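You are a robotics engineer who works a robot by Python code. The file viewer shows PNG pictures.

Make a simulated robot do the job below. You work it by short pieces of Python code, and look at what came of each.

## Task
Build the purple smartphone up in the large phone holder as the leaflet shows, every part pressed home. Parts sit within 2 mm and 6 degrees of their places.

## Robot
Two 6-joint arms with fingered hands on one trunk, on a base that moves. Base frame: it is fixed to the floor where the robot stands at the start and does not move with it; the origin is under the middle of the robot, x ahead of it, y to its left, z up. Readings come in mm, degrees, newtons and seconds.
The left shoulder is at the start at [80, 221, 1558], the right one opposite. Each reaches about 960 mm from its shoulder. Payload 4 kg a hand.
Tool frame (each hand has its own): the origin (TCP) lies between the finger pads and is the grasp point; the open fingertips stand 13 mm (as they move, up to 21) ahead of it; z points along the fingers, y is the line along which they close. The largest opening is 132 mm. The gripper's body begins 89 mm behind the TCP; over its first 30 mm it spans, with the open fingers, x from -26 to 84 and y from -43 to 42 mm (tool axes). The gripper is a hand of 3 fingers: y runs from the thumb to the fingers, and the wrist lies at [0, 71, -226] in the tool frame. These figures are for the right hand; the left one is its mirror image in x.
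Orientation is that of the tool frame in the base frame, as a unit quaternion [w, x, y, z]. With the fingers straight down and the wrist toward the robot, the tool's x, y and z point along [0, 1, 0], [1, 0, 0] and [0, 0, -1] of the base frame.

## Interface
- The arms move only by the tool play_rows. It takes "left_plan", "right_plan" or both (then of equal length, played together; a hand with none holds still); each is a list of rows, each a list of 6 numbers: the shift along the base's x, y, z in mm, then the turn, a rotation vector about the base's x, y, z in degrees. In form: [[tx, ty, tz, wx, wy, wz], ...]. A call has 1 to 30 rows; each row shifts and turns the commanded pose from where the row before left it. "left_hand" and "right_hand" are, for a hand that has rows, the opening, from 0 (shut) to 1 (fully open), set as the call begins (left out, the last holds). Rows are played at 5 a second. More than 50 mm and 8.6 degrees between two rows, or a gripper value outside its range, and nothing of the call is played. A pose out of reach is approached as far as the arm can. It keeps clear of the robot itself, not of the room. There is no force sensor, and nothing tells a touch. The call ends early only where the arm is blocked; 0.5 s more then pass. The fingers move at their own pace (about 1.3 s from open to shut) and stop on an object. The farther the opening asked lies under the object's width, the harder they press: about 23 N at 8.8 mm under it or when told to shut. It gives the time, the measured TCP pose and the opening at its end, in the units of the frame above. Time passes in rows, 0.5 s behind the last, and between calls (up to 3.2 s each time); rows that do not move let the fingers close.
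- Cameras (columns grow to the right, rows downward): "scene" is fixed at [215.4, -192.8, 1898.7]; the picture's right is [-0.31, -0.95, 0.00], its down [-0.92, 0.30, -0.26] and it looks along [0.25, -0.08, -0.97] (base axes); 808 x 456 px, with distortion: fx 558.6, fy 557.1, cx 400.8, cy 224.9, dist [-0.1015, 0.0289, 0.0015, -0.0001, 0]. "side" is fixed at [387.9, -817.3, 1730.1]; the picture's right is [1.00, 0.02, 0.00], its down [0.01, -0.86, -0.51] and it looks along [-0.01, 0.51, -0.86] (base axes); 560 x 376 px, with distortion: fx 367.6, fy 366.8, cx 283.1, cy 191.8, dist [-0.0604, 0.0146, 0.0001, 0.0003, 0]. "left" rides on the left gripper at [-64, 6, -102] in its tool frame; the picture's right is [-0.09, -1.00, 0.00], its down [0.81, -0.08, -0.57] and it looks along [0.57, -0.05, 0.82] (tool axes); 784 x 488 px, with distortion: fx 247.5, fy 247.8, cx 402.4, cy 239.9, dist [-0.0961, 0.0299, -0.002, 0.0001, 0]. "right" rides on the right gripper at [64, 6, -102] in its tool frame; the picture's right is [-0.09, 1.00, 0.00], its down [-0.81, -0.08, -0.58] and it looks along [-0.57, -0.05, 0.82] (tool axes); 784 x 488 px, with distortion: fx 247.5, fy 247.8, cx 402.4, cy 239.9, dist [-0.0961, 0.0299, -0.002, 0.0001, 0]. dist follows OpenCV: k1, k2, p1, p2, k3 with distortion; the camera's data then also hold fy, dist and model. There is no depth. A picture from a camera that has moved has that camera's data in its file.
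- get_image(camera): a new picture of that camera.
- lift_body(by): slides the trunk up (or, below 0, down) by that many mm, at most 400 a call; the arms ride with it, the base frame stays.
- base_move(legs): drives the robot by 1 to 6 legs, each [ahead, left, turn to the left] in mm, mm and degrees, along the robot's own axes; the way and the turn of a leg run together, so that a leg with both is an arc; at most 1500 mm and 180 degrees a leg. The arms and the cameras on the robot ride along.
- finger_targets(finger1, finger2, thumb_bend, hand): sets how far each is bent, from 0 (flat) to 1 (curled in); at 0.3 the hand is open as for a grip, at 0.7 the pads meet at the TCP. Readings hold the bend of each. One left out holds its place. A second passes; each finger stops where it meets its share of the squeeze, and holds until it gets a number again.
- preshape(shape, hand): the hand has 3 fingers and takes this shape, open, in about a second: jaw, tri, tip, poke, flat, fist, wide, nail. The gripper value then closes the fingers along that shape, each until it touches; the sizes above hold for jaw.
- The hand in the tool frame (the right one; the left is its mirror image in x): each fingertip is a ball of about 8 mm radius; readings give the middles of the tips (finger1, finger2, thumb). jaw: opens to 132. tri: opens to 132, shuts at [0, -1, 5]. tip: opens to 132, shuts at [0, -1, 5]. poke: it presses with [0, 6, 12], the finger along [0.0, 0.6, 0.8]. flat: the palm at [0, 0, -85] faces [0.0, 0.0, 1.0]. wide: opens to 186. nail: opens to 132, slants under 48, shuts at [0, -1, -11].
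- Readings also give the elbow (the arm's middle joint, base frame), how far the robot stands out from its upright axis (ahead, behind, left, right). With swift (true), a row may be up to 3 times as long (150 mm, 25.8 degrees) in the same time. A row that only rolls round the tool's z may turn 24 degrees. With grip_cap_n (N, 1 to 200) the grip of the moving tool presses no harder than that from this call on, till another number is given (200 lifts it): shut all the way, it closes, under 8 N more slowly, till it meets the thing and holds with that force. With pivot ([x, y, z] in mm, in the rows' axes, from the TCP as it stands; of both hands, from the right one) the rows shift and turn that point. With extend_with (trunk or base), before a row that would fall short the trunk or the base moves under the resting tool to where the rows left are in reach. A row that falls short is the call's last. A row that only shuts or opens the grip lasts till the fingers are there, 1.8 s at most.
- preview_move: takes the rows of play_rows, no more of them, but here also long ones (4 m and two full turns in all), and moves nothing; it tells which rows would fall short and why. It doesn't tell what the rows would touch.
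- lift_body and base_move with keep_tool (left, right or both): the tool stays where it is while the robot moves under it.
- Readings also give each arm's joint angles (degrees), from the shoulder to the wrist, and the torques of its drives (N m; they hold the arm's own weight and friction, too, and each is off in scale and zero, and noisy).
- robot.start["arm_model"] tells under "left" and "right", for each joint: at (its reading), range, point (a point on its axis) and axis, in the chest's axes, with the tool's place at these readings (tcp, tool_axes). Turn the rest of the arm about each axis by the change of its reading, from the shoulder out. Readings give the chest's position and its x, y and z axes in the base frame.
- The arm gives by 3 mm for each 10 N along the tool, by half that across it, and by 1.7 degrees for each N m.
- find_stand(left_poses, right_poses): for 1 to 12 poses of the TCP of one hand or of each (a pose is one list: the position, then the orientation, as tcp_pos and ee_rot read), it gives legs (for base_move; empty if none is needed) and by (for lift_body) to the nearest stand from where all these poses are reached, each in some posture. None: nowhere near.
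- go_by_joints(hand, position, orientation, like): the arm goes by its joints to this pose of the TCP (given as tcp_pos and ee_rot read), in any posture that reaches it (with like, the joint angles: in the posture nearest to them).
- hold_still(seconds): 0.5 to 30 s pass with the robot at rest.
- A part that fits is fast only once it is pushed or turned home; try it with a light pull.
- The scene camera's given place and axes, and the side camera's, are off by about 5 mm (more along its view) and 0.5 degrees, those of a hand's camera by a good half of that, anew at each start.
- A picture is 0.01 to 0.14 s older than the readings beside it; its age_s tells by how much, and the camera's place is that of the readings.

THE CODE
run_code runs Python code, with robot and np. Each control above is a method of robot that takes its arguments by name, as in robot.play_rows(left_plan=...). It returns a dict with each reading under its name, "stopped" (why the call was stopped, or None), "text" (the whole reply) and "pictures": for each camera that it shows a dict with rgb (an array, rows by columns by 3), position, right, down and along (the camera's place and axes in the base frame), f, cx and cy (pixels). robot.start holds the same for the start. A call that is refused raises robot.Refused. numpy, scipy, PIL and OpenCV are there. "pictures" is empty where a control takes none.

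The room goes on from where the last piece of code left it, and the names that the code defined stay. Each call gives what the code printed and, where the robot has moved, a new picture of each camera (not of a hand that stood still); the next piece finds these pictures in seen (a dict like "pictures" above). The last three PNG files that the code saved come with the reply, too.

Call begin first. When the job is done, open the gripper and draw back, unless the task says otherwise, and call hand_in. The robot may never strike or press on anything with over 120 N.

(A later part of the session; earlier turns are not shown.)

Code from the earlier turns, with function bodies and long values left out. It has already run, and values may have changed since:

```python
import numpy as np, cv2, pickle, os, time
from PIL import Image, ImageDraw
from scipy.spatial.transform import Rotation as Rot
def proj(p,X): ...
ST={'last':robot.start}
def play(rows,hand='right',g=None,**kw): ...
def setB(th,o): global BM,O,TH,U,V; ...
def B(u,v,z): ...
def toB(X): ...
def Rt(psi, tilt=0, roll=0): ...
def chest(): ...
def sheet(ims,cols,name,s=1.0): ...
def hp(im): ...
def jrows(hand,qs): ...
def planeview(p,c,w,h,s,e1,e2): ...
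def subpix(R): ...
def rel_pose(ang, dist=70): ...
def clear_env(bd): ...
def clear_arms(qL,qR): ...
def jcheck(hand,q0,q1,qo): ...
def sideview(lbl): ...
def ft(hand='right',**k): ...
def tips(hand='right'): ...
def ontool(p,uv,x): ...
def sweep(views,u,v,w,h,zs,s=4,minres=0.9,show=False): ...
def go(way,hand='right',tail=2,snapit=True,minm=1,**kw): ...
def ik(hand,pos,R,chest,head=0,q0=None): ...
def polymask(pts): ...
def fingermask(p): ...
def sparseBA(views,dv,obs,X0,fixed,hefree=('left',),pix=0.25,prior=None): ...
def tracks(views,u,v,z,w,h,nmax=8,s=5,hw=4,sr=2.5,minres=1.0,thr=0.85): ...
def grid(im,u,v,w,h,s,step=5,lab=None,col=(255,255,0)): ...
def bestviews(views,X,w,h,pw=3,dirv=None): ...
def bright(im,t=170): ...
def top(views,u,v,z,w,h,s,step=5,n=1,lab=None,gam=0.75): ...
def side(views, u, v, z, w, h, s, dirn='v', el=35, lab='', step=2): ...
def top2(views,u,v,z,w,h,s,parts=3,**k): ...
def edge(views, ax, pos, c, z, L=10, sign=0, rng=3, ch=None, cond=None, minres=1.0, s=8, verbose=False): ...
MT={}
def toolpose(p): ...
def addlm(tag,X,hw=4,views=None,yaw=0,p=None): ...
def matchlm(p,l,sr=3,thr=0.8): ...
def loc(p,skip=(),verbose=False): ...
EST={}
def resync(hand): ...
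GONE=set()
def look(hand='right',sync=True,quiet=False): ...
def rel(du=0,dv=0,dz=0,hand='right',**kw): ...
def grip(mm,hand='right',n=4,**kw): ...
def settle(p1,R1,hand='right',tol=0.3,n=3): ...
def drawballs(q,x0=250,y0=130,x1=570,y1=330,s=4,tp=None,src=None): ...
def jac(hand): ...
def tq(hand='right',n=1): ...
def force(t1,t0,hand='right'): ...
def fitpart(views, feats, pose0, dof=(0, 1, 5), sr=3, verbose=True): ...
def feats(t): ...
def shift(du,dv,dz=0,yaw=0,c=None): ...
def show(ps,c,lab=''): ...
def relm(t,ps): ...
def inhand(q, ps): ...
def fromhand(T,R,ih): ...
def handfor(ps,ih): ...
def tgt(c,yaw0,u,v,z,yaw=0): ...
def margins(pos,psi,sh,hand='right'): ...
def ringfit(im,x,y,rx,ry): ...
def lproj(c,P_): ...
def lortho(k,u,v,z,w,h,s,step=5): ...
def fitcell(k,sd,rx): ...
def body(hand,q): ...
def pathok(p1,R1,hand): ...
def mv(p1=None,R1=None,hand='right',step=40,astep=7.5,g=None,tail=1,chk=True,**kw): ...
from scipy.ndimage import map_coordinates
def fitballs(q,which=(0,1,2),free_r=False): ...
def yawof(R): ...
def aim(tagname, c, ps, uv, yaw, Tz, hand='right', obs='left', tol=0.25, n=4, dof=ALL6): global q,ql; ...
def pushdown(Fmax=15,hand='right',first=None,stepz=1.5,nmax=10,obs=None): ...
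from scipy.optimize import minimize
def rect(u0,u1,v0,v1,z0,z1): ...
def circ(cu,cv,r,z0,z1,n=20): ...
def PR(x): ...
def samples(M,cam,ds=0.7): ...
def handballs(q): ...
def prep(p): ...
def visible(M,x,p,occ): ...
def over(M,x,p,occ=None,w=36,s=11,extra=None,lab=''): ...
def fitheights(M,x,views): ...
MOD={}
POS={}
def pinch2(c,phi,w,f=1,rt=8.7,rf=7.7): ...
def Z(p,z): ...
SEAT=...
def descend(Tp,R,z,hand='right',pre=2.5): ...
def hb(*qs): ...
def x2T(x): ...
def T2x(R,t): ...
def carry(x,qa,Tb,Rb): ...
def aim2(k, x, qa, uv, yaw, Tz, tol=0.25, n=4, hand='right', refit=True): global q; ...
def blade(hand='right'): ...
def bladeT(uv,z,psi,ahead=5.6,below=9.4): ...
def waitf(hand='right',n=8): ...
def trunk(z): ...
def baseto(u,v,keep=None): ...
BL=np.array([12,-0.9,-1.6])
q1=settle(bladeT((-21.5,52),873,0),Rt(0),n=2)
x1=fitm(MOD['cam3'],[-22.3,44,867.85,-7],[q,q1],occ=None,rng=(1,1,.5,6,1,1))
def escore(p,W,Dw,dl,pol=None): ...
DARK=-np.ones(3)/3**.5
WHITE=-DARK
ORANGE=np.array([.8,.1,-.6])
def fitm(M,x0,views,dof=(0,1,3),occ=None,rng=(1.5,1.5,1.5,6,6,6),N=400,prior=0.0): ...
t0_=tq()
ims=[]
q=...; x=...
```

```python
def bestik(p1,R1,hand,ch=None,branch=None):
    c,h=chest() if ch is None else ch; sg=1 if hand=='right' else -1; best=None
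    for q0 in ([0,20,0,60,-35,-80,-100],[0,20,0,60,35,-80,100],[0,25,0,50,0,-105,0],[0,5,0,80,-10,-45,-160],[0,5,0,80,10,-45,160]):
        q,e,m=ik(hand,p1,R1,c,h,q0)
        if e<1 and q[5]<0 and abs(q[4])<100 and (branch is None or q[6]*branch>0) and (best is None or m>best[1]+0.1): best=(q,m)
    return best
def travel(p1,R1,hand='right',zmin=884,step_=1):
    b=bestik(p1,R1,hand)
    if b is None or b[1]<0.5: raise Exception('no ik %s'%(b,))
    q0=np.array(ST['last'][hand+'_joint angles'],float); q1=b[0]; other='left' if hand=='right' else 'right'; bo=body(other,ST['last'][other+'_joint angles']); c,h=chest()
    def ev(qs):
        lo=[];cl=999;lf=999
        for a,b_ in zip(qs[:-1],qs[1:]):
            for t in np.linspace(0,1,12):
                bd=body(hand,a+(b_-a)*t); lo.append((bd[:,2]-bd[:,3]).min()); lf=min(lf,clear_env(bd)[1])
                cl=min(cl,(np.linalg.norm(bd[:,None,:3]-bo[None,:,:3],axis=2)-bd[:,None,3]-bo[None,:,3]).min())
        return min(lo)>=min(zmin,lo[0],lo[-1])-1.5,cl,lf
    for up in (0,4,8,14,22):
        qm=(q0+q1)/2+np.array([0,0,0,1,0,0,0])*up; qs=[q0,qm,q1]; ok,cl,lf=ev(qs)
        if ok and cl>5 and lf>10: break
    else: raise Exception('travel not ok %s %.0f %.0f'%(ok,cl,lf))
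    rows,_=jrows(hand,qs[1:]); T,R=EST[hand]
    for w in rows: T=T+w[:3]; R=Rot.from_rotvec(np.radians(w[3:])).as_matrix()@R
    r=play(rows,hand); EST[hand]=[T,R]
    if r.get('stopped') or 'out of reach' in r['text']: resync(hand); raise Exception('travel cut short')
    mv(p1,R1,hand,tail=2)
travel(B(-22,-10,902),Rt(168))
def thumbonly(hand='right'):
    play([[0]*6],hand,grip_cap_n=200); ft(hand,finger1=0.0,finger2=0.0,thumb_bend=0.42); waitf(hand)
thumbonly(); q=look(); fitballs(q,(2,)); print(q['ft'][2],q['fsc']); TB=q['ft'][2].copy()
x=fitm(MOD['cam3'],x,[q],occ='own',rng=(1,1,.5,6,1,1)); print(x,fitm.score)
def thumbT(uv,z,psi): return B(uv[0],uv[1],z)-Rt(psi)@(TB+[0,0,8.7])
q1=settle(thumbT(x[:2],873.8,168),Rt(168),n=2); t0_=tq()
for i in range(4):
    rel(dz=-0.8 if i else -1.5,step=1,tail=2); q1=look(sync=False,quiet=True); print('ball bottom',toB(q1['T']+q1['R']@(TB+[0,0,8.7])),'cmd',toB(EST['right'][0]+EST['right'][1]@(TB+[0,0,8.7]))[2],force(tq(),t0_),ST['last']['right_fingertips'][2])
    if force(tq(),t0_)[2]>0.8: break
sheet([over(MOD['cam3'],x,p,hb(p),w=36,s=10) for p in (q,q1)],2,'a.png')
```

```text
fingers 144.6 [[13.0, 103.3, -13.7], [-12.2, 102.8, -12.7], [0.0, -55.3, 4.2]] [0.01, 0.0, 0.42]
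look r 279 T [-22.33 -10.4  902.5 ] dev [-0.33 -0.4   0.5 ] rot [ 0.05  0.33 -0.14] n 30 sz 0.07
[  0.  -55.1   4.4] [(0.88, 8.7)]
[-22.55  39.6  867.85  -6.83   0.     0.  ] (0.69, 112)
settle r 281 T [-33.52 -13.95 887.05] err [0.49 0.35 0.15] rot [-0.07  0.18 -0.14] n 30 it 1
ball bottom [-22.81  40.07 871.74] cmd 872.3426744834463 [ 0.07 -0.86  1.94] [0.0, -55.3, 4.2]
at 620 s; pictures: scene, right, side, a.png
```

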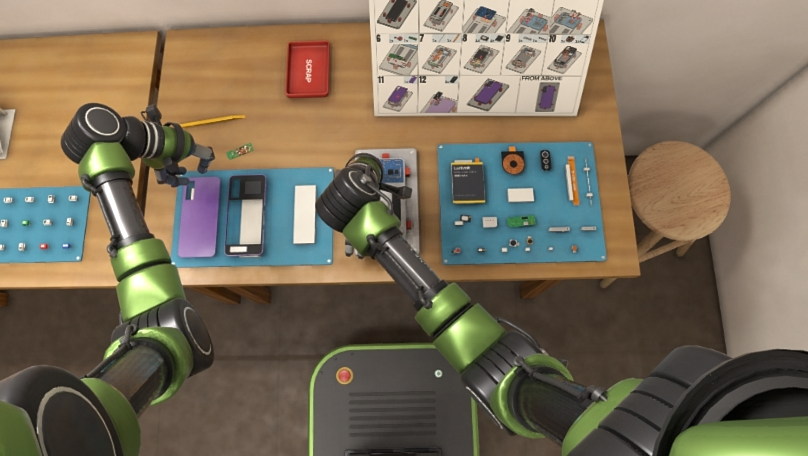

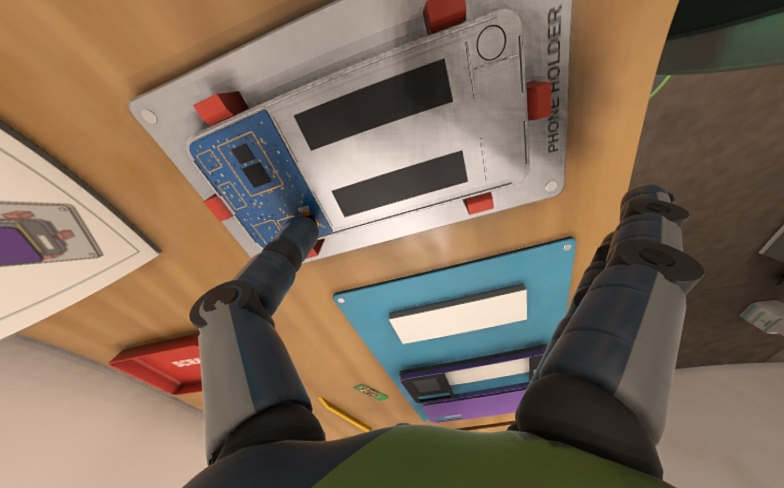

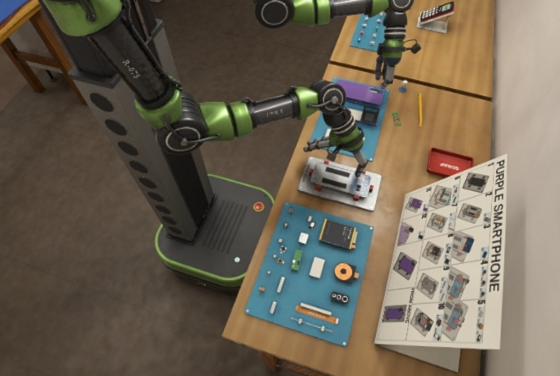

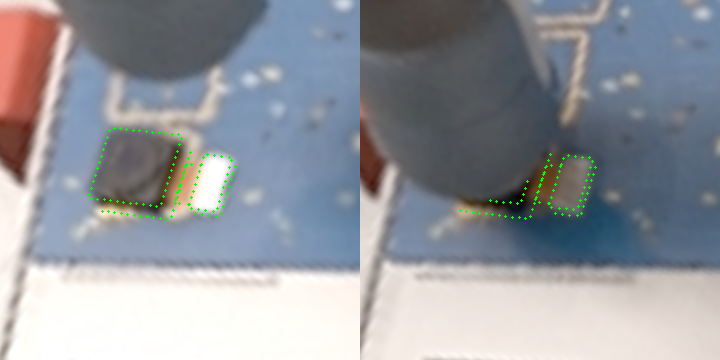

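```python
def twist(pt,dyaw,du=0,dv=0,hand='right',n=4):
    T0,R0=EST[hand]; rows=[]; Tp_,Rp_=T0,R0
    for i in range(1,n+1):
        Rz=Rot.from_euler('z',dyaw*i/n,degrees=True).as_matrix(); T1=pt+Rz@(T0-pt)+(U*du+V*dv)*i/n
        rows.append(list(map(float,np.r_[T1-Tp_,0,0,dyaw/n]))); Tp_,Rp_=T1,Rz@R0
    play(rows+[[0]*6]*2,hand); EST[hand]=[Tp_,Rp_]
rel(dz=-0.6,tail=2); q1=look(sync=False,quiet=True); print(force(tq(),t0_))
twist(EST['right'][0]+EST['right'][1]@TB,7,0.35,0.6); q1=look(sync=False,quiet=True); print('ball bottom',toB(q1['T']+q1['R']@(TB+[0,0,8.7])),force(tq(),t0_))
rel(dz=4,step=2); rel(-6,4,8,step=6,tail=2); q=look()
x=fitm(MOD['cam3'],x,[q],occ='own',rng=(1,1,.5,9,1,1)); print(x,fitm.score)
sheet([over(MOD['cam3'],x,p,hb(p),w=36,s=10) for p in (q1,q)],2,'a.png')
```

```text
[-0.02 -0.49  1.56]
ball bottom [-22.34  40.61 870.94] [ 0.27 -0.67  2.67]
look r 285 T [-33.16 -10.51 895.69] dev [-0.64 -0.16 -1.26] rot [-0.06 -0.02  0.07] n 32 sz 0.06
[-21.92  39.88 867.85  -4.33   0.     0.  ] (0.72, 112)
at 624 s; pictures: scene, right, side, a.png
```

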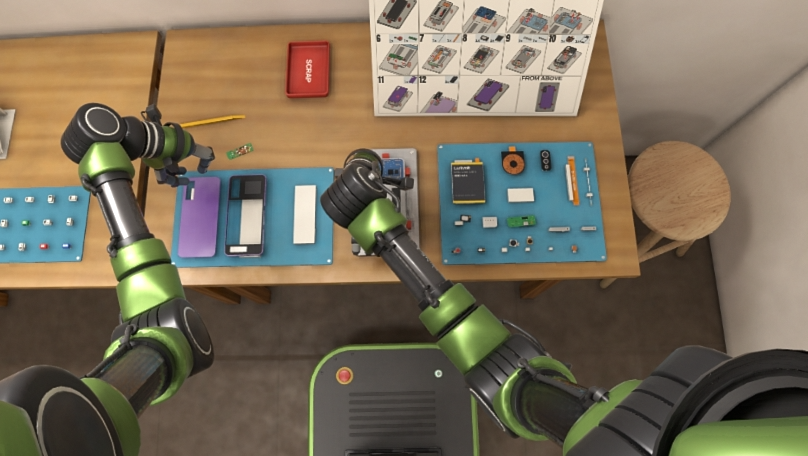

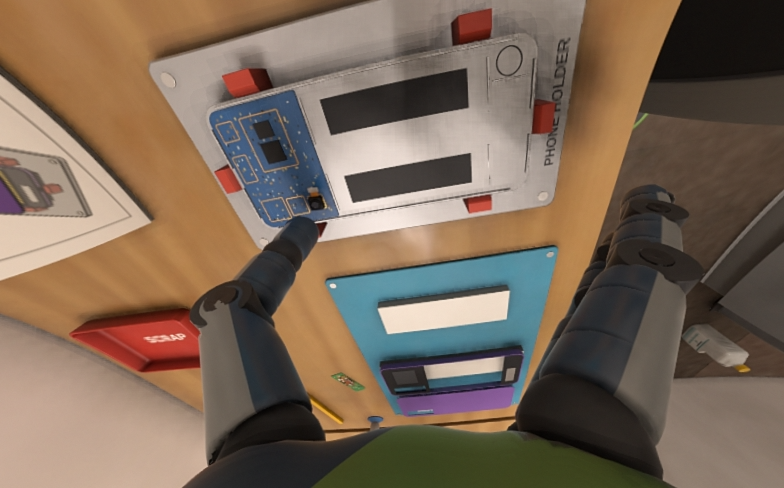

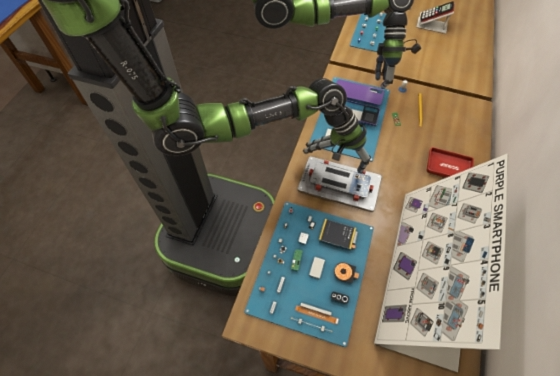

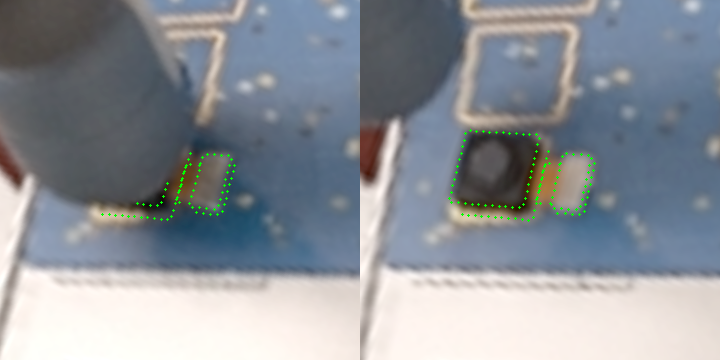

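```python
def camover(uv,psi,z=888,off=(0,0),hand='right',back=8):
    R=Rt(psi); c=B(uv[0]+off[0],uv[1]+off[1],0)+R[:,0]*back*(1 if hand=='right' else -1); T=c-R@MT[hand]; T[2]=z; return T,R
def inspect(uv,psi=170,z=889,offs=((0,0),(0,22),(0,-22),(22,0)),hand='right'):
    out=[]
    for o in offs:
        mv(*camover(uv,psi,z,o,hand),hand,tail=2,step=25); out.append(look(hand,quiet=True))
    return out
def avgtop(vs,u,v,z,w,h,s,lab='',step=5):
    im=np.mean([planeview(p,B(u,v,z),w,h,s,U,V)[0] for p in vs],0); im=255*(np.clip(im,0,255)/255)**0.7; return grid(im,u,v,w,h,s,step,lab+' z%g'%z)
vs=inspect(SEAT['cam3'])
for p in vs: print(fitm(MOD['cam3'],x,[p],occ='own',rng=(.7,.7,.5,5,1,1))[:4],fitm.score)
x=fitm(MOD['cam3'],x,vs,dof=(0,1,2,3),occ='own',rng=(.7,.7,.5,5,1,1)); print(x,fitm.score)
sheet([avgtop(vs[:1],-19,42,869,26,24,18),avgtop(vs,-19,42,869,26,24,18),avgtop(vs,-19,42,870.9,26,24,18)],3,'a.png')
```

```text
[-22.09  40.04 867.85  -4.9 ] (0.74, 84)
[-22.14  40.14 867.85  -5.93] (0.76, 84)
[-22.09  39.7  867.85  -3.24] (0.84, 84)
[-21.95  40.1  867.85  -4.99] (0.82, 97)
[-22.14  39.99 866.92  -4.77   0.     0.  ] (0.78, 349)
at 629 s; pictures: scene, right, side, a.png
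```

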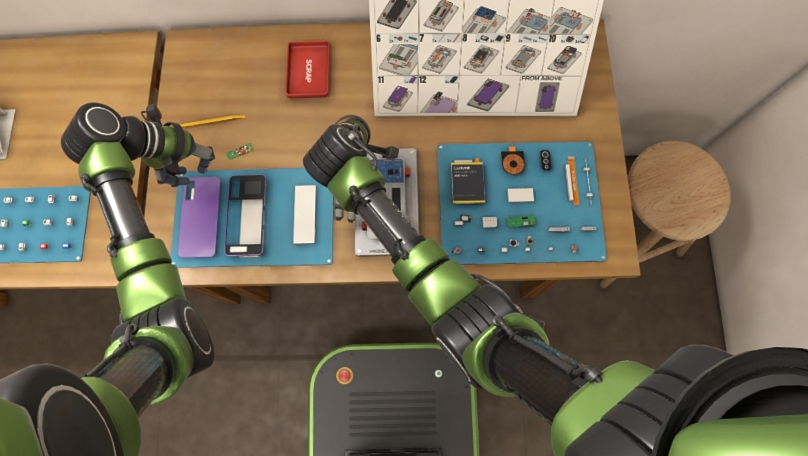

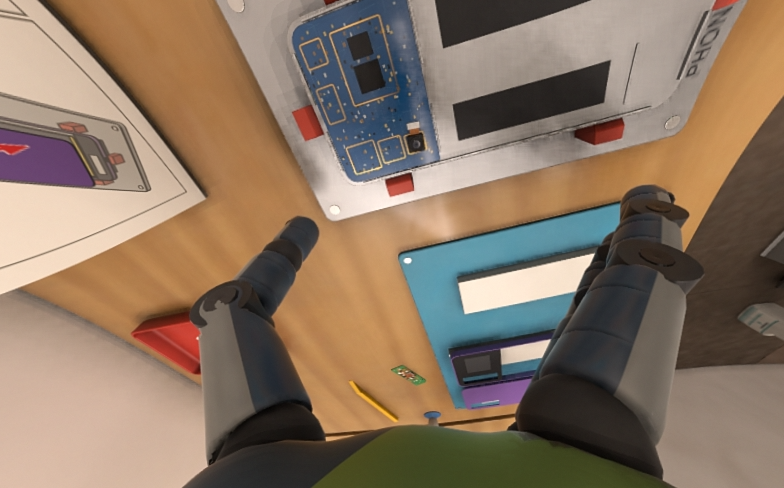

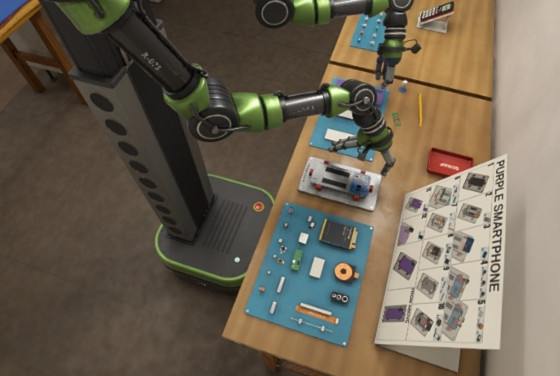

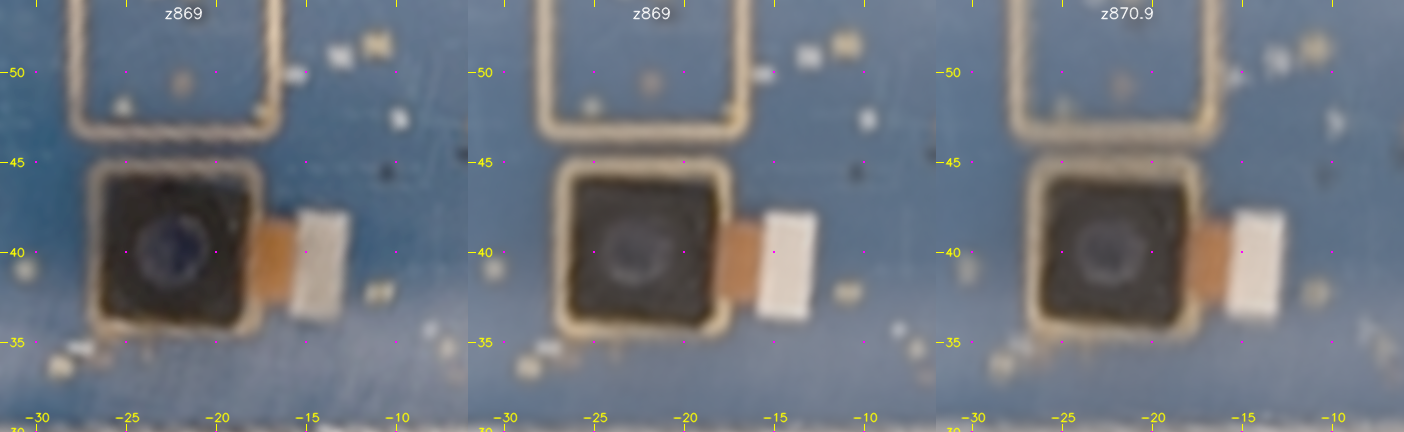

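```python
x[2]=867.85
def touchtwist(x,ztop,dyaw,du=0,dv=0,psi=165,depth=0.6):
    mv(thumbT(x[:2],ztop+8,psi),Rt(psi),step=20,tail=1); settle(thumbT(x[:2],ztop+2,psi),Rt(psi),n=2); t0=tq()
    mv(thumbT(x[:2],ztop-depth,psi),Rt(psi),step=1,tail=2); q=look(sync=False,quiet=True); print('  touch',toB(q['T']+q['R']@(TB+[0,0,8.7])),force(tq(),t0))
    twist(EST['right'][0]+EST['right'][1]@TB,dyaw,du,dv,n=max(3,int(abs(dyaw)/2.5),int(np.hypot(du,dv)/0.6))); q=look(sync=False,quiet=True); print('  end  ',toB(q['T']+q['R']@(TB+[0,0,8.7])),force(tq(),t0))
    rel(dz=4,step=2); rel(dz=6,step=6); return q
q1=touchtwist(x,871.55,14,0,0.3,psi=162)
vs=inspect(SEAT['cam3'],offs=((0,0),(15,15)))
x=fitm(MOD['cam3'],x,vs,occ='own',rng=(1,1,.5,10,1,1)); print(x,fitm.score)
Image.fromarray(avgtop(vs,-19,42,869,26,24,14)).save('a.png')
```

```text
settle r 291 T [-39.3  -11.89 886.61] err [-0.13  0.52 -0.04] rot [ 0.07  0.15 -0.06] n 27 it 1
  touch [-22.88  39.51 871.11] [-0.16 -0.58  1.36]
  end   [-22.69  39.93 871.33] [0.1  0.17 0.44]
[-22.24  40.62 867.85  -2.13   0.     0.  ] (0.79, 173)
at 638 s; pictures: scene, right, side, a.png
```

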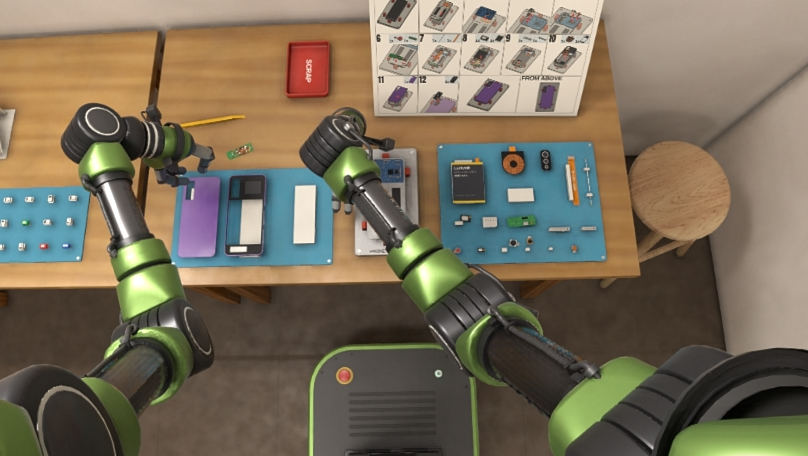

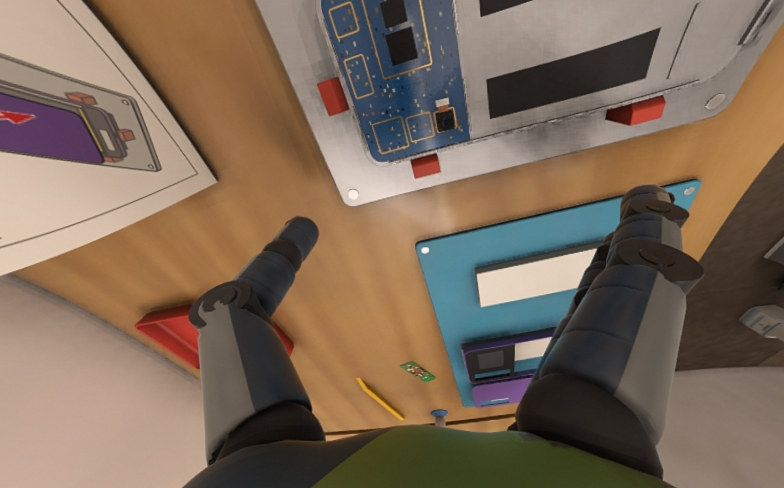

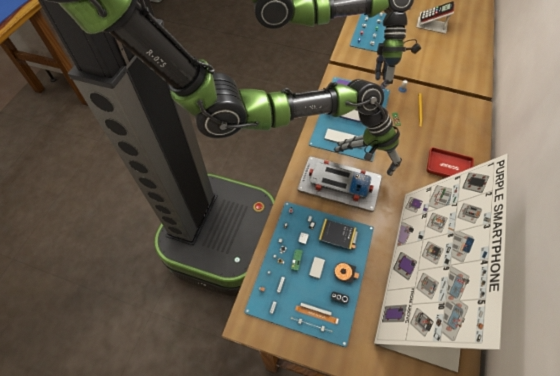

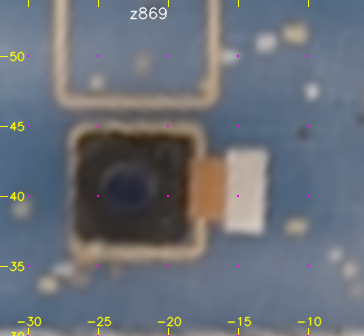

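```python
def thumbpress(uv,ztop,F=8,psi=168):
    mv(thumbT(uv,ztop+8,psi),Rt(psi),step=20,tail=1); settle(thumbT(uv,ztop+2,psi),Rt(psi),n=2); q=pushdown(F,first=2.5,stepz=1.0,nmax=12)
    print('  ball',toB(q['T']+q['R']@(q['tips'][2]+[0,0,8.7])))
    mv(thumbT(uv,ztop+3,psi),Rt(psi),step=2); rel(dz=7,step=7); return q
thumbpress(x[:2],871.55,7.5)
vs=inspect(SEAT['cam3'],offs=((0,0),(15,15))); x=fitm(MOD['cam3'],x,vs,occ='own',rng=(1,1,.5,6,1,1)); print(x,fitm.score); a=avgtop(vs,-19,42,869,26,24,14)
touchtwist(x,871.55,0,0,-1.5,psi=168)
vs=inspect(SEAT['cam3'],offs=((0,0),(15,15))); x=fitm(MOD['cam3'],x,vs,occ='own',rng=(1,2,.5,6,1,1)); print(x,fitm.score)
sheet([a,avgtop(vs,-19,42,869,26,24,14)],2,'a.png')
```

```text
settle r 297 T [-34.11 -13.07 885.67] err [-0.41  0.2  -0.98] rot [-0.01 -0.01 -0.06] n 30 it 1
push cmd/true/F: 883.2/883.9/0.8N 882.2/882.8/1.6N 881.2/882.2/1.1N 880.2/884.0/6.4N
  ball [-22.74  41.73 870.21]
[-22.24  40.42 867.85  -2.63   0.     0.  ] (0.82, 173)
settle r 305 T [-34.16 -13.17 886.46] err [-0.47  0.3  -0.19] rot [0.08 0.02 0.  ] n 30 it 1
  touch [-22.49  40.69 871.74] [ 0.01 -0.13  1.18]
  end   [-22.43  39.76 871.68] [-0.21  0.9   1.43]
[-22.14  40.44 867.85  -2.9    0.     0.  ] (0.81, 162)
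at 659 s; pictures: scene, right, side, a.png
```

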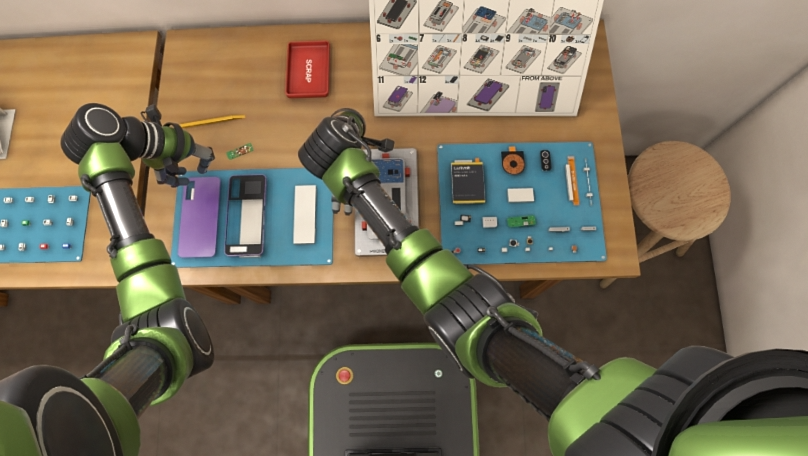

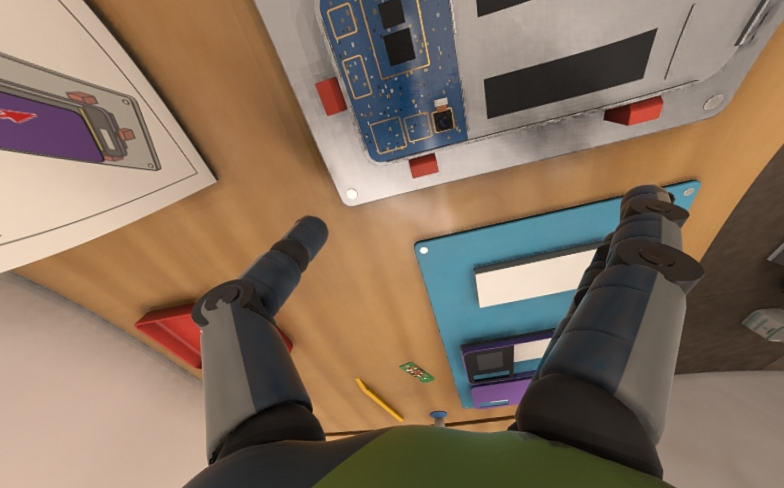

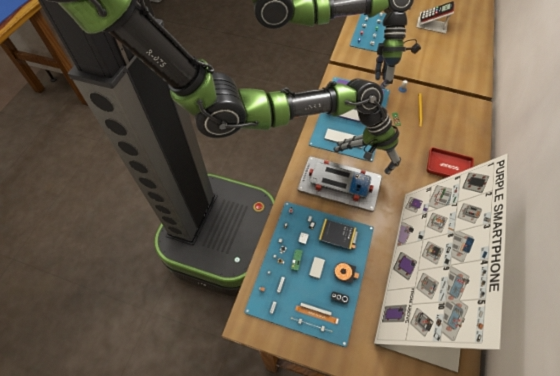

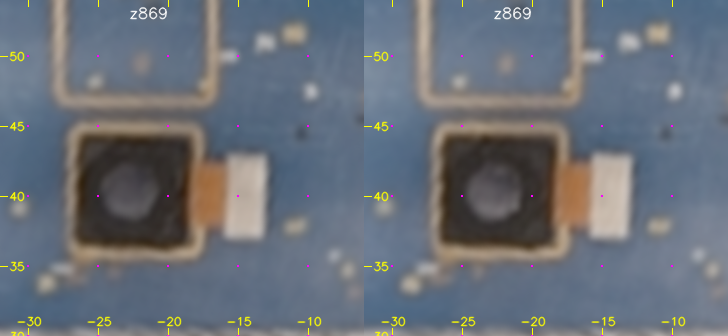

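```python
def recal():
    global TB
    q=look(); fitballs(q,(2,)); TB=q['ft'][2].copy(); print('TB',TB,q['tips'][2]); return q
recal()
# ball bottom 0.8 above the board; its side meets the top edge (3 high) at sqrt(8.7^2-6.5^2)=5.8
u0=x[0]-4-5.8
mv(thumbT((u0-2.5,x[1]),878,168),Rt(168),step=15); settle(thumbT((u0-2.5,x[1]),872,168),Rt(168),n=2); mv(thumbT((u0-2.5,x[1]),869.8,168),Rt(168),step=1,tail=2); t0_=tq()
for i in range(5):
    rel(du=1,step=1,tail=2); q=look(sync=False,quiet=True); x1=fitm(MOD['cam3'],x,[q],occ='own',rng=(1.5,.6,.5,4,1,1),N=150)
    print(toB(q['T']+q['R']@(TB+[0,0,8.7])),'cmd u %.1f'%toB(EST['right'][0]+EST['right'][1]@TB)[0],force(tq(),t0_),x1[:4],q['tips'][2])
    if x1[0]-x[0]>0.6: break
rel(du=-4,step=2); rel(dz=14,step=6)
vs=inspect(SEAT['cam3'],offs=((0,0),(15,15))); x=fitm(MOD['cam3'],x,vs,occ='own',rng=(2,1,.5,6,1,1)); print(x,fitm.score)
```

```text
look r 310 T [-62.56  69.13 889.1 ] dev [ 0.   -0.01  0.02] rot [-0. -0.  0.] n 14 sz 0.15
TB [  0.  -49.7   3.9] [  0.3 -50.2   3.9]
settle r 312 T [-44.46  -8.54 884.4 ] err [ 0.31 -0.37 -0.2 ] rot [ 0.14 -0.09  0.09] n 27 it 1
[-33.8   39.87 869.  ] cmd u -33.4 [-0.25  0.98 -1.13] [-22.24  40.39 867.85  -1.38] [  0.3 -50.2   3.9]
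[-33.91  39.75 869.34] cmd u -32.4 [ 0.03 -0.05  0.16] [-22.25  40.41 867.85  -1.19] [  0.3 -50.2   3.9]
[-32.58  40.52 868.98] cmd u -31.4 [-0.37  0.86 -0.85] [-22.08  40.35 867.85  -1.55] [  0.3 -50.2   3.9]
[-32.34  40.31 869.75] cmd u -30.4 [-1.72  0.76 -0.31] [-22.15  40.42 867.85  -1.86] [  0.3 -50.2   3.9]
[-30.22  40.02 869.99] cmd u -29.4 [ 0.06  0.33 -0.28] [-19.51  39.96 867.85  -3.4 ] [  0.3 -50.2   3.9]
[-19.44  40.02 867.85  -4.67   0.     0.  ] (0.73, 162)
at 672 s; pictures: scene, side
```

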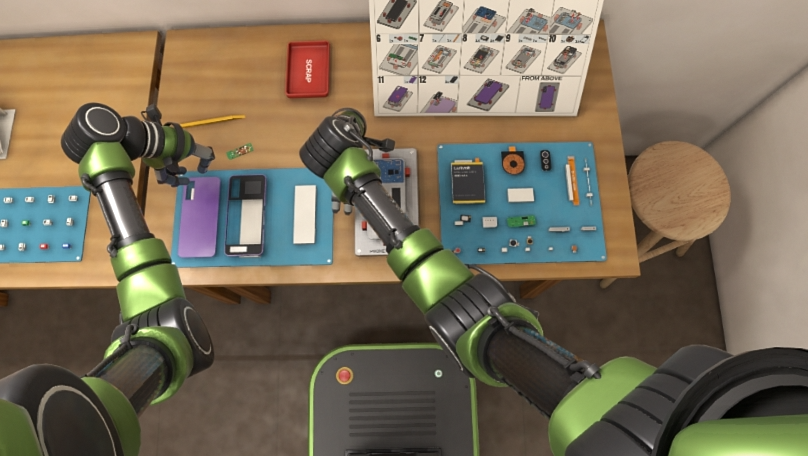

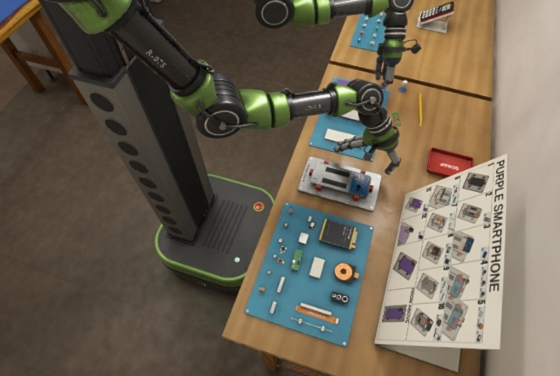

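```python
def measure(k,x,offs=((0,0),(15,15)),rng=(1.5,1.5,.5,8,1,1),psi=170,z=889):
    global vs
    vs=inspect(x[:2],psi=psi,offs=offs,z=z); x=fitm(MOD[k],x,vs,occ='own',rng=rng); print(k,x[:4],fitm.score,'err',(x[:2]-SEAT[k][:2]) if k in SEAT else ''); return x
e=SEAT['cam3'][:2]-x[:2]
touchtwist(x,871.55,14,e[0],e[1],psi=162); x=measure('cam3',x+[e[0],e[1],0,2,0,0]); recal()
Image.fromarray(avgtop(vs,-19,42,869,26,24,14)).save('a.png')
```

```text
settle r 321 T [-34.72  -7.62 885.77] err [ 0.08 -0.37 -0.38] rot [-0.26 -0.34 -0.13] n 26 it 1
  touch [-19.49  40.2  871.06] [ 0.15 -0.3   1.83]
  end   [-22.24  41.06 871.33] [ 0.34 -0.01  1.25]
cam3 [-21.78  40.48 867.85   0.08] (0.79, 173) err [0.41 0.19]
look r 326 T [-62.18  69.52 888.59] dev [ 0.   -0.   -0.06] rot [-0.02 -0.01  0.  ] n 15 sz 0.14
TB [  0.  -49.5   3.9] [  0.3 -50.2   3.9]
at 681 s; pictures: scene, side, a.png
```

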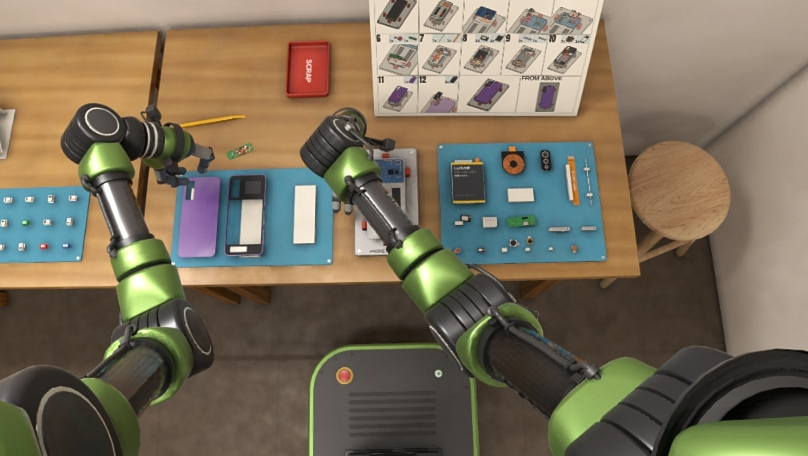

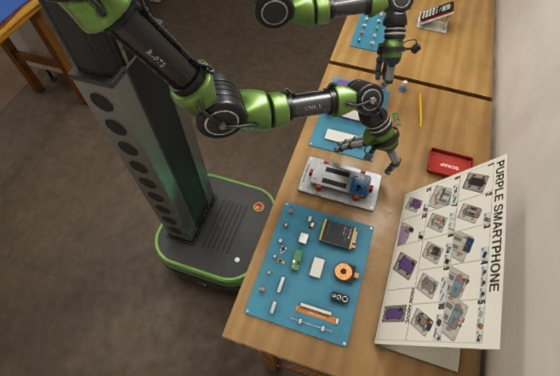

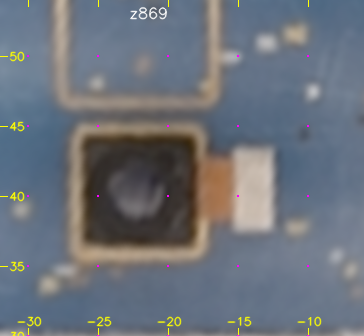

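```python
def pushdown(Fmax=15,hand='right',first=None,stepz=1.5,nmax=10,tip=2):
    t0=tq(hand); log=[]; dev0=None
    for i in range(nmax):
        rel(0,0,-(first if (first and i==0) else stepz),hand=hand,step=1.5,tail=1,chk=False); q=look(hand,sync=False,quiet=True); F=force(tq(hand),t0,hand)
        b=toB(q['T']+q['R']@q['tips'][tip]); log.append('%.1f/%.1f/%.1fN(%.1f,%.1f,%.1f)'%(EST[hand][0][2],q['T'][2],F[2],b[0],b[1],b[2]))
        if F[2]>Fmax or (q['T'][2]-EST[hand][0][2])>Fmax*0.42+1.0: break
    print('push cmd/true/F(tip):',' '.join(log)); play([[0]*6]*4,hand); return q
def thumbpress(uv,ztop,F=8,psi=168):
    mv(thumbT(uv,ztop+8,psi),Rt(psi),step=20,tail=1); settle(thumbT(uv,ztop+2,psi),Rt(psi),n=2); q=pushdown(F,first=2.5,stepz=1.2,nmax=12)
    mv(thumbT(uv,ztop+5,psi),Rt(psi),step=2); rel(dz=7,step=7); return q
q1=thumbpress(x[:2],871.55,14); recal(); x=measure('cam3',x); a=avgtop(vs,-19,42,869,26,24,14)
touchtwist(x,871.55,0,-2.5,0,psi=168,depth=0.9); x=measure('cam3',x,rng=(3,1.5,.5,8,1,1))
sheet([a,avgtop(vs,-19,42,869,26,24,14)],2,'a.png')
```

```text
settle r 328 T [-32.3   -8.1  885.77] err [-0.23 -0.16 -0.38] rot [-0.04  0.15  0.1 ] n 28 it 1
push cmd/true/F(tip): 883.3/883.9/2.1N(-21.6,40.9,880.0) 882.1/883.4/3.7N(-21.7,40.9,879.7) 880.9/882.5/4.9N(-22.7,40.5,878.7) 879.7/882.2/5.8N(-22.7,40.8,878.5) 878.5/881.7/7.4N(-22.8,41.2,878.3) 877.3/881.3/9.7N(-23.0,41.0,879.2) 876.1/881.0/9.7N(-22.7,41.4,879.0) 874.9/880.6/11.1N(-23.0,41.4,878.8) 873.7/880.2/13.8N(-23.1,41.4,878.5) 872.5/879.9/15.1N(-22.9,41.8,878.4)
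look r 339 T [-31.75  -8.58 896.09] dev [ 0.32 -0.64 -0.06] rot [0.21 0.1  0.15] n 31 sz 0.07
TB [  0.  -49.4   3.7] [ -0.2 -50.9   4.2]
cam3 [-22.03  40.37 867.85  -0.47] (0.8, 173) err [0.16 0.08]
settle r 343 T [-32.94  -7.17 885.55] err [-0.64  0.78 -0.4 ] rot [ 0.18  0.07 -0.24] n 31 it 1
  touch [-22.71  40.16 871.56] [ 0.08 -0.37  1.02]
  end   [-23.58  40.22 871.58] [ 1.05 -0.35  1.27]
cam3 [-22.22  40.4  867.85  -0.88] (0.81, 173) err [-0.03  0.11]
at 705 s; pictures: scene, side, a.png
```

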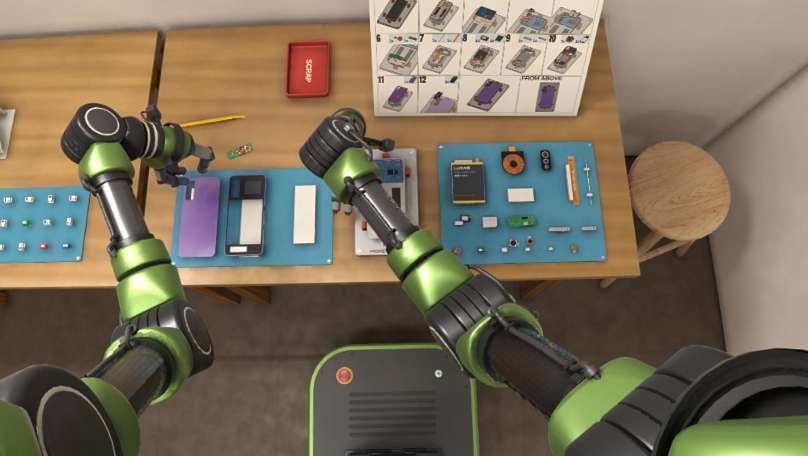

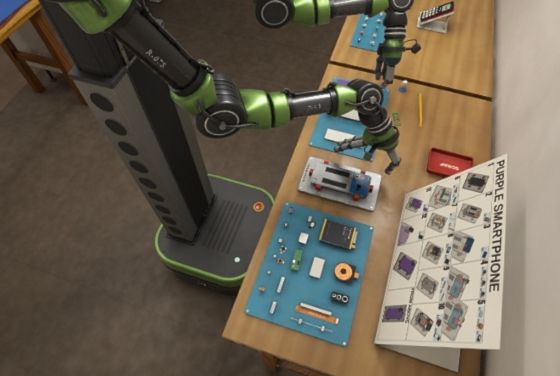

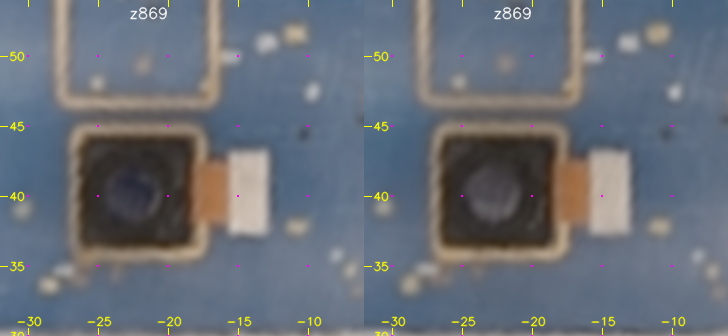

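```python
recal(); u0=x[0]-4-6.2
mv(thumbT((u0-2,x[1]),878,168),Rt(168),step=15); settle(thumbT((u0-2,x[1]),872,168),Rt(168),n=2); mv(thumbT((u0-2,x[1]),869.6,168),Rt(168),step=1,tail=2); t0_=tq(); ims=[]
for i in range(10):
    rel(du=1,step=1,tail=2); q=look(sync=False,quiet=True); x1=fitm(MOD['cam3'],x,[q],occ='own',rng=(1.5,.6,.5,4,1,1),N=150); F=force(tq(),t0_)
    print(toB(q['T']+q['R']@(TB+[0,0,8.7])),'cmd u %.1f'%toB(EST['right'][0]+EST['right'][1]@TB)[0],F,x1[:4])
    if x1[0]-x[0]>1.0 or F[0]<-4: break
ims.append(over(MOD['cam3'],x,q,hb(q),w=30,s=10))
rel(du=-(i+1),step=1.5); rel(dz=14,step=6); x=measure('cam3',x1,rng=(3,1.5,.5,8,1,1))
sheet(ims+[avgtop(vs,-19,42,869,26,24,12)],2,'a.png')
```

```text
look r 348 T [-62.27  69.47 889.34] dev [ 0.  0. -0.] rot [-0. -0. -0.] n 10 sz 0.16
TB [  0.  -49.6   3.9] [ -0.2 -50.9   4.2]
settle r 350 T [-45.34  -8.13 884.3 ] err [-0.61 -0.02 -0.3 ] rot [-0.33 -0.05 -0.06] n 24 it 1
[-32.83  40.03 870.15] cmd u -33.4 [-0.34  0.69 -0.83] [-22.27  40.26 867.85   0.92]
[-32.83  39.96 870.16] cmd u -32.4 [-0.09  0.11 -0.33] [-22.14  40.25 867.85   0.46]
[-31.44  40.75 870.09] cmd u -31.4 [-0.57  1.03 -0.86] [-22.1   40.23 867.85   0.37]
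[-30.54  40.73 870.44] cmd u -30.4 [-0.8   0.82 -0.28] [-22.14  40.26 867.85  -0.47]
[-29.92  40.73 870.2 ] cmd u -29.4 [-1.43  0.43  0.54] [-22.15  40.2  867.85   0.28]
[-28.97  40.72 870.72] cmd u -28.4 [-1.26  0.67  0.29] [-22.13  40.24 867.85   0.5 ]
[-28.46  40.78 870.58] cmd u -27.4 [-1.83  0.73  1.1 ] [-22.15  40.35 867.85  -0.5 ]
[-26.23  40.86 871.22] cmd u -26.4 [-1.06  0.4   1.66] [-22.2   40.34 867.85  -2.24]
[-25.67  41.65 870.87] cmd u -25.4 [-1.34  0.19  1.65] [-22.09  40.4  867.85  -1.29]
[-24.84  41.57 870.96] cmd u -24.4 [-1.32  0.72  1.28] [-22.13  40.37 867.85  -2.65]
cam3 [-22.18  40.39 867.85  -0.48] (0.81, 173) err [0.01 0.1 ]
at 723 s; pictures: scene, side, a.png
```

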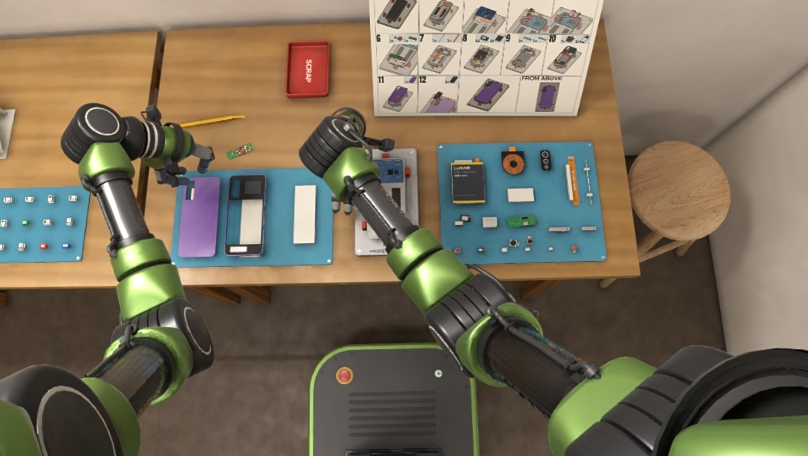

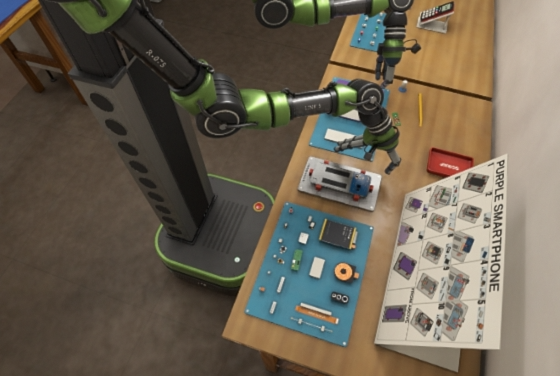

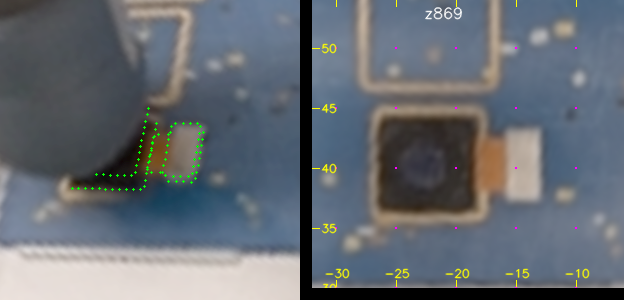

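```python
POSF={'cam3':x.copy()}
for k,h in (('cam3',3.7),): addlm('cam3f',B(x[0]+6,x[1],869),4,p=vs[0])
rel(dz=15); travel(B(240,-125,900),Rt(130)); recal(); GONE.add('cam2')
def dragpath(k,x,ztop,pts,psi,depth=1.0,dof=(0,1,3)):
    mv(thumbT(x[:2],ztop+12,psi),Rt(psi),step=20,tail=1); settle(thumbT(x[:2],ztop+2,psi),Rt(psi),n=2); t0=tq()
    mv(thumbT(x[:2],ztop-depth,psi),Rt(psi),step=1,tail=2)
    for p_ in pts:
        mv(thumbT(p_,ztop-depth,psi),Rt(psi),step=2.5,tail=2,chk=False); q=look(sync=False,quiet=True); b=toB(q['T']+q['R']@(TB+[0,0,8.7]))
        print('  ball',b,'F',force(tq(),t0))
    rel(dz=4,step=2); rel(dz=12,step=6); return b
x=POS['cam2'].copy()
b=dragpath('cam2',x,848.3,[(281,-87),(288,-86),(295,-84.5)],130)
mv(EST['right'][0]-EST['right'][1][:,0]*15,tail=2); q=look()
x=fitm(MOD['cam2'],[b[0],b[1],844.2,x[3]],[q],occ='own',rng=(5,4,1,20,1,1),N=1500); print(x,fitm.score)
Image.fromarray(over(MOD['cam2'],x,q,hb(q),w=70,s=6)).save('a.png')
```

```text
look r 363 T [ 239.   -124.59  898.28] dev [-1.    0.41 -1.72] rot [-0.26  0.13  0.26] n 13 sz 0.16
TB [  0.  -49.3   3.7] [ -0.4 -50.6   4.2]
settle r 365 T [ 238.22 -120.18  862.86] err [ 0.06 -0.25  0.16] rot [ 0.21  0.08 -0.2 ] n 14 it 1
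  ball [280.82 -86.41 847.84] F [-0.32 -0.32  2.93]
  ball [287.64 -85.92 847.62] F [-0.69 -0.19  3.5 ]
  ball [294.71 -84.74 847.53] F [0.19 0.57 1.31]
look r 369 T [ 247.11 -105.27  875.53] dev [-0.48 -0.57 -0.17] rot [-0.44 -0.    0.26] n 17 sz 0.13
[294.14 -85.36 844.2   88.86   0.     0.  ] (0.77, 122)
at 737 s; pictures: scene, right, side, a.png
```

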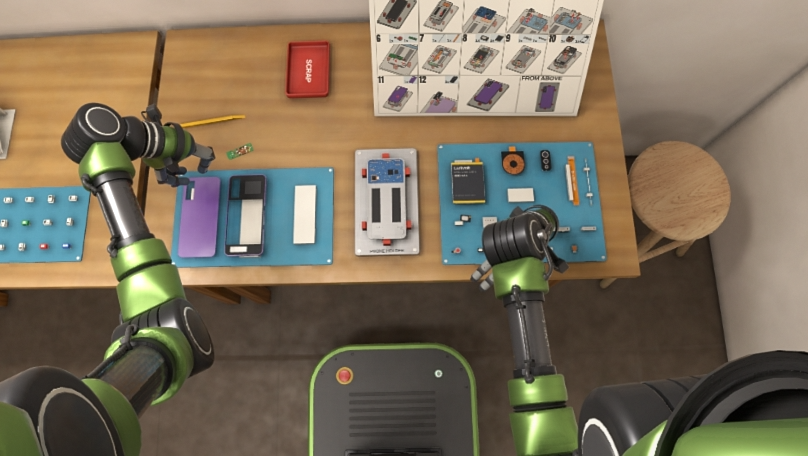

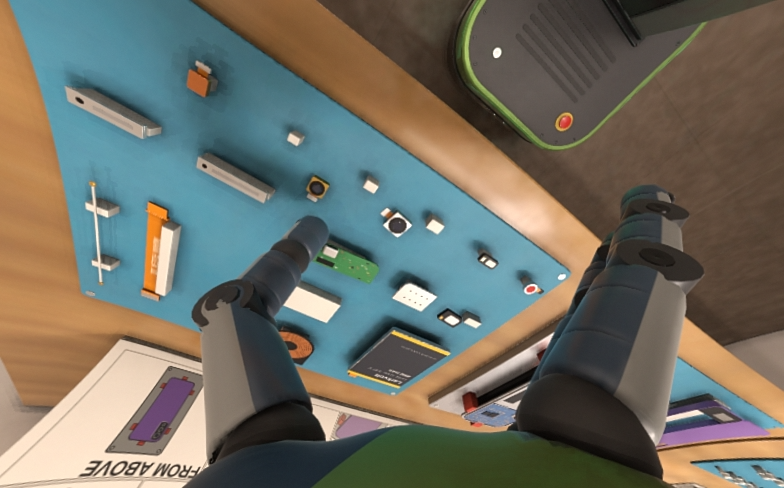

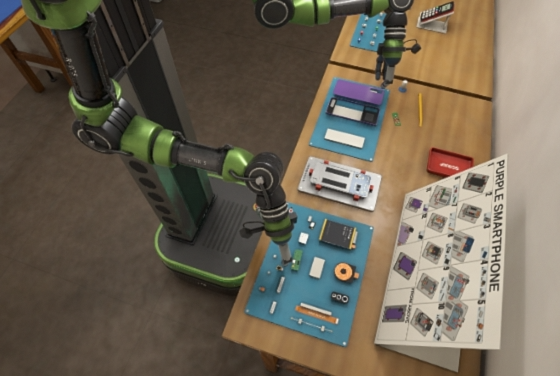

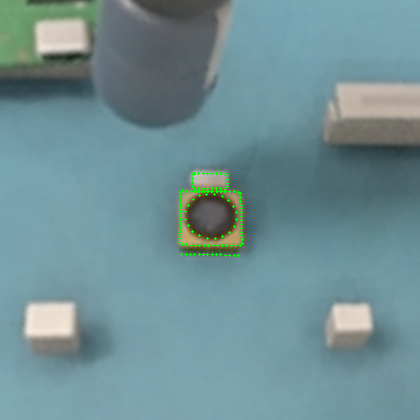

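```python
def findat(k,x,uv,rng=(4,4,1,15,1,1)):
    mv(EST['right'][0]-EST['right'][1][:,0]*15,tail=2); q=look(quiet=True)
    x=fitm(MOD[k],[uv[0],uv[1],x[2],x[3]],[q],occ='own',rng=rng,N=1200); print(k,x[:4],fitm.score); return x,q
b=dragpath('cam2',x,848.3,[(302,-80),(302.5,-55)],130); x,q=findat('cam2',x,b)
b=dragpath('cam2',x,848.3,[(304,-32),(322,-12)],130); x,q=findat('cam2',x,b)
Image.fromarray(over(MOD['cam2'],x,q,hb(q),w=70,s=5)).save('a.png')
c=toB(chest()[0])
for sh in ((-70,-480,1558),(-90,-480,1558),(-70,-500,1558),(-90,-470,1580)):
    print(sh,margins(B(322,-12,845),-62,sh),margins(B(-22,52,870),-152,sh),margins(B(322,-12,845),-118,sh),margins(B(-22,52,870),152,sh))
```

```text
settle r 370 T [ 256.22 -117.12  862.99] err [-0.15 -0.08  0.29] rot [-0.04 -0.01  0.23] n 16 it 0
  ball [302.28 -79.6  847.85] F [-0.09 -0.24  2.59]
  ball [303.   -53.63 848.12] F [-0.61 -0.52  2.53]
cam2 [303.03 -54.54 844.2   88.19] (0.77, 122)
settle r 375 T [265.16 -86.8  862.6 ] err [-0.11 -0.57 -0.1 ] rot [-0.31 -0.15 -0.28] n 18 it 1
  ball [304.06 -31.23 848.2 ] F [ 0.33 -0.31  0.96]
  ball [321.97 -11.33 848.09] F [-0.28 -1.    1.  ]
cam2 [321.17 -12.8  844.2   88.22] (0.74, 122)
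(-70, -480, 1558) (12, 31, 46) (5, 166, 72) (33, 75, 63) (55, -110, 66)
(-90, -480, 1558) (12, 29, 42) (9, 162, 73) (33, 73, 60) (56, -112, 68)
(-70, -500, 1558) (15, 31, 38) (7, 165, 68) (35, 76, 59) (57, -110, 62)
(-90, -470, 1580) (17, 26, 35) (10, 162, 70) (35, 70, 55) (59, -109, 65)
at 759 s; pictures: scene, right, side, a.png
```

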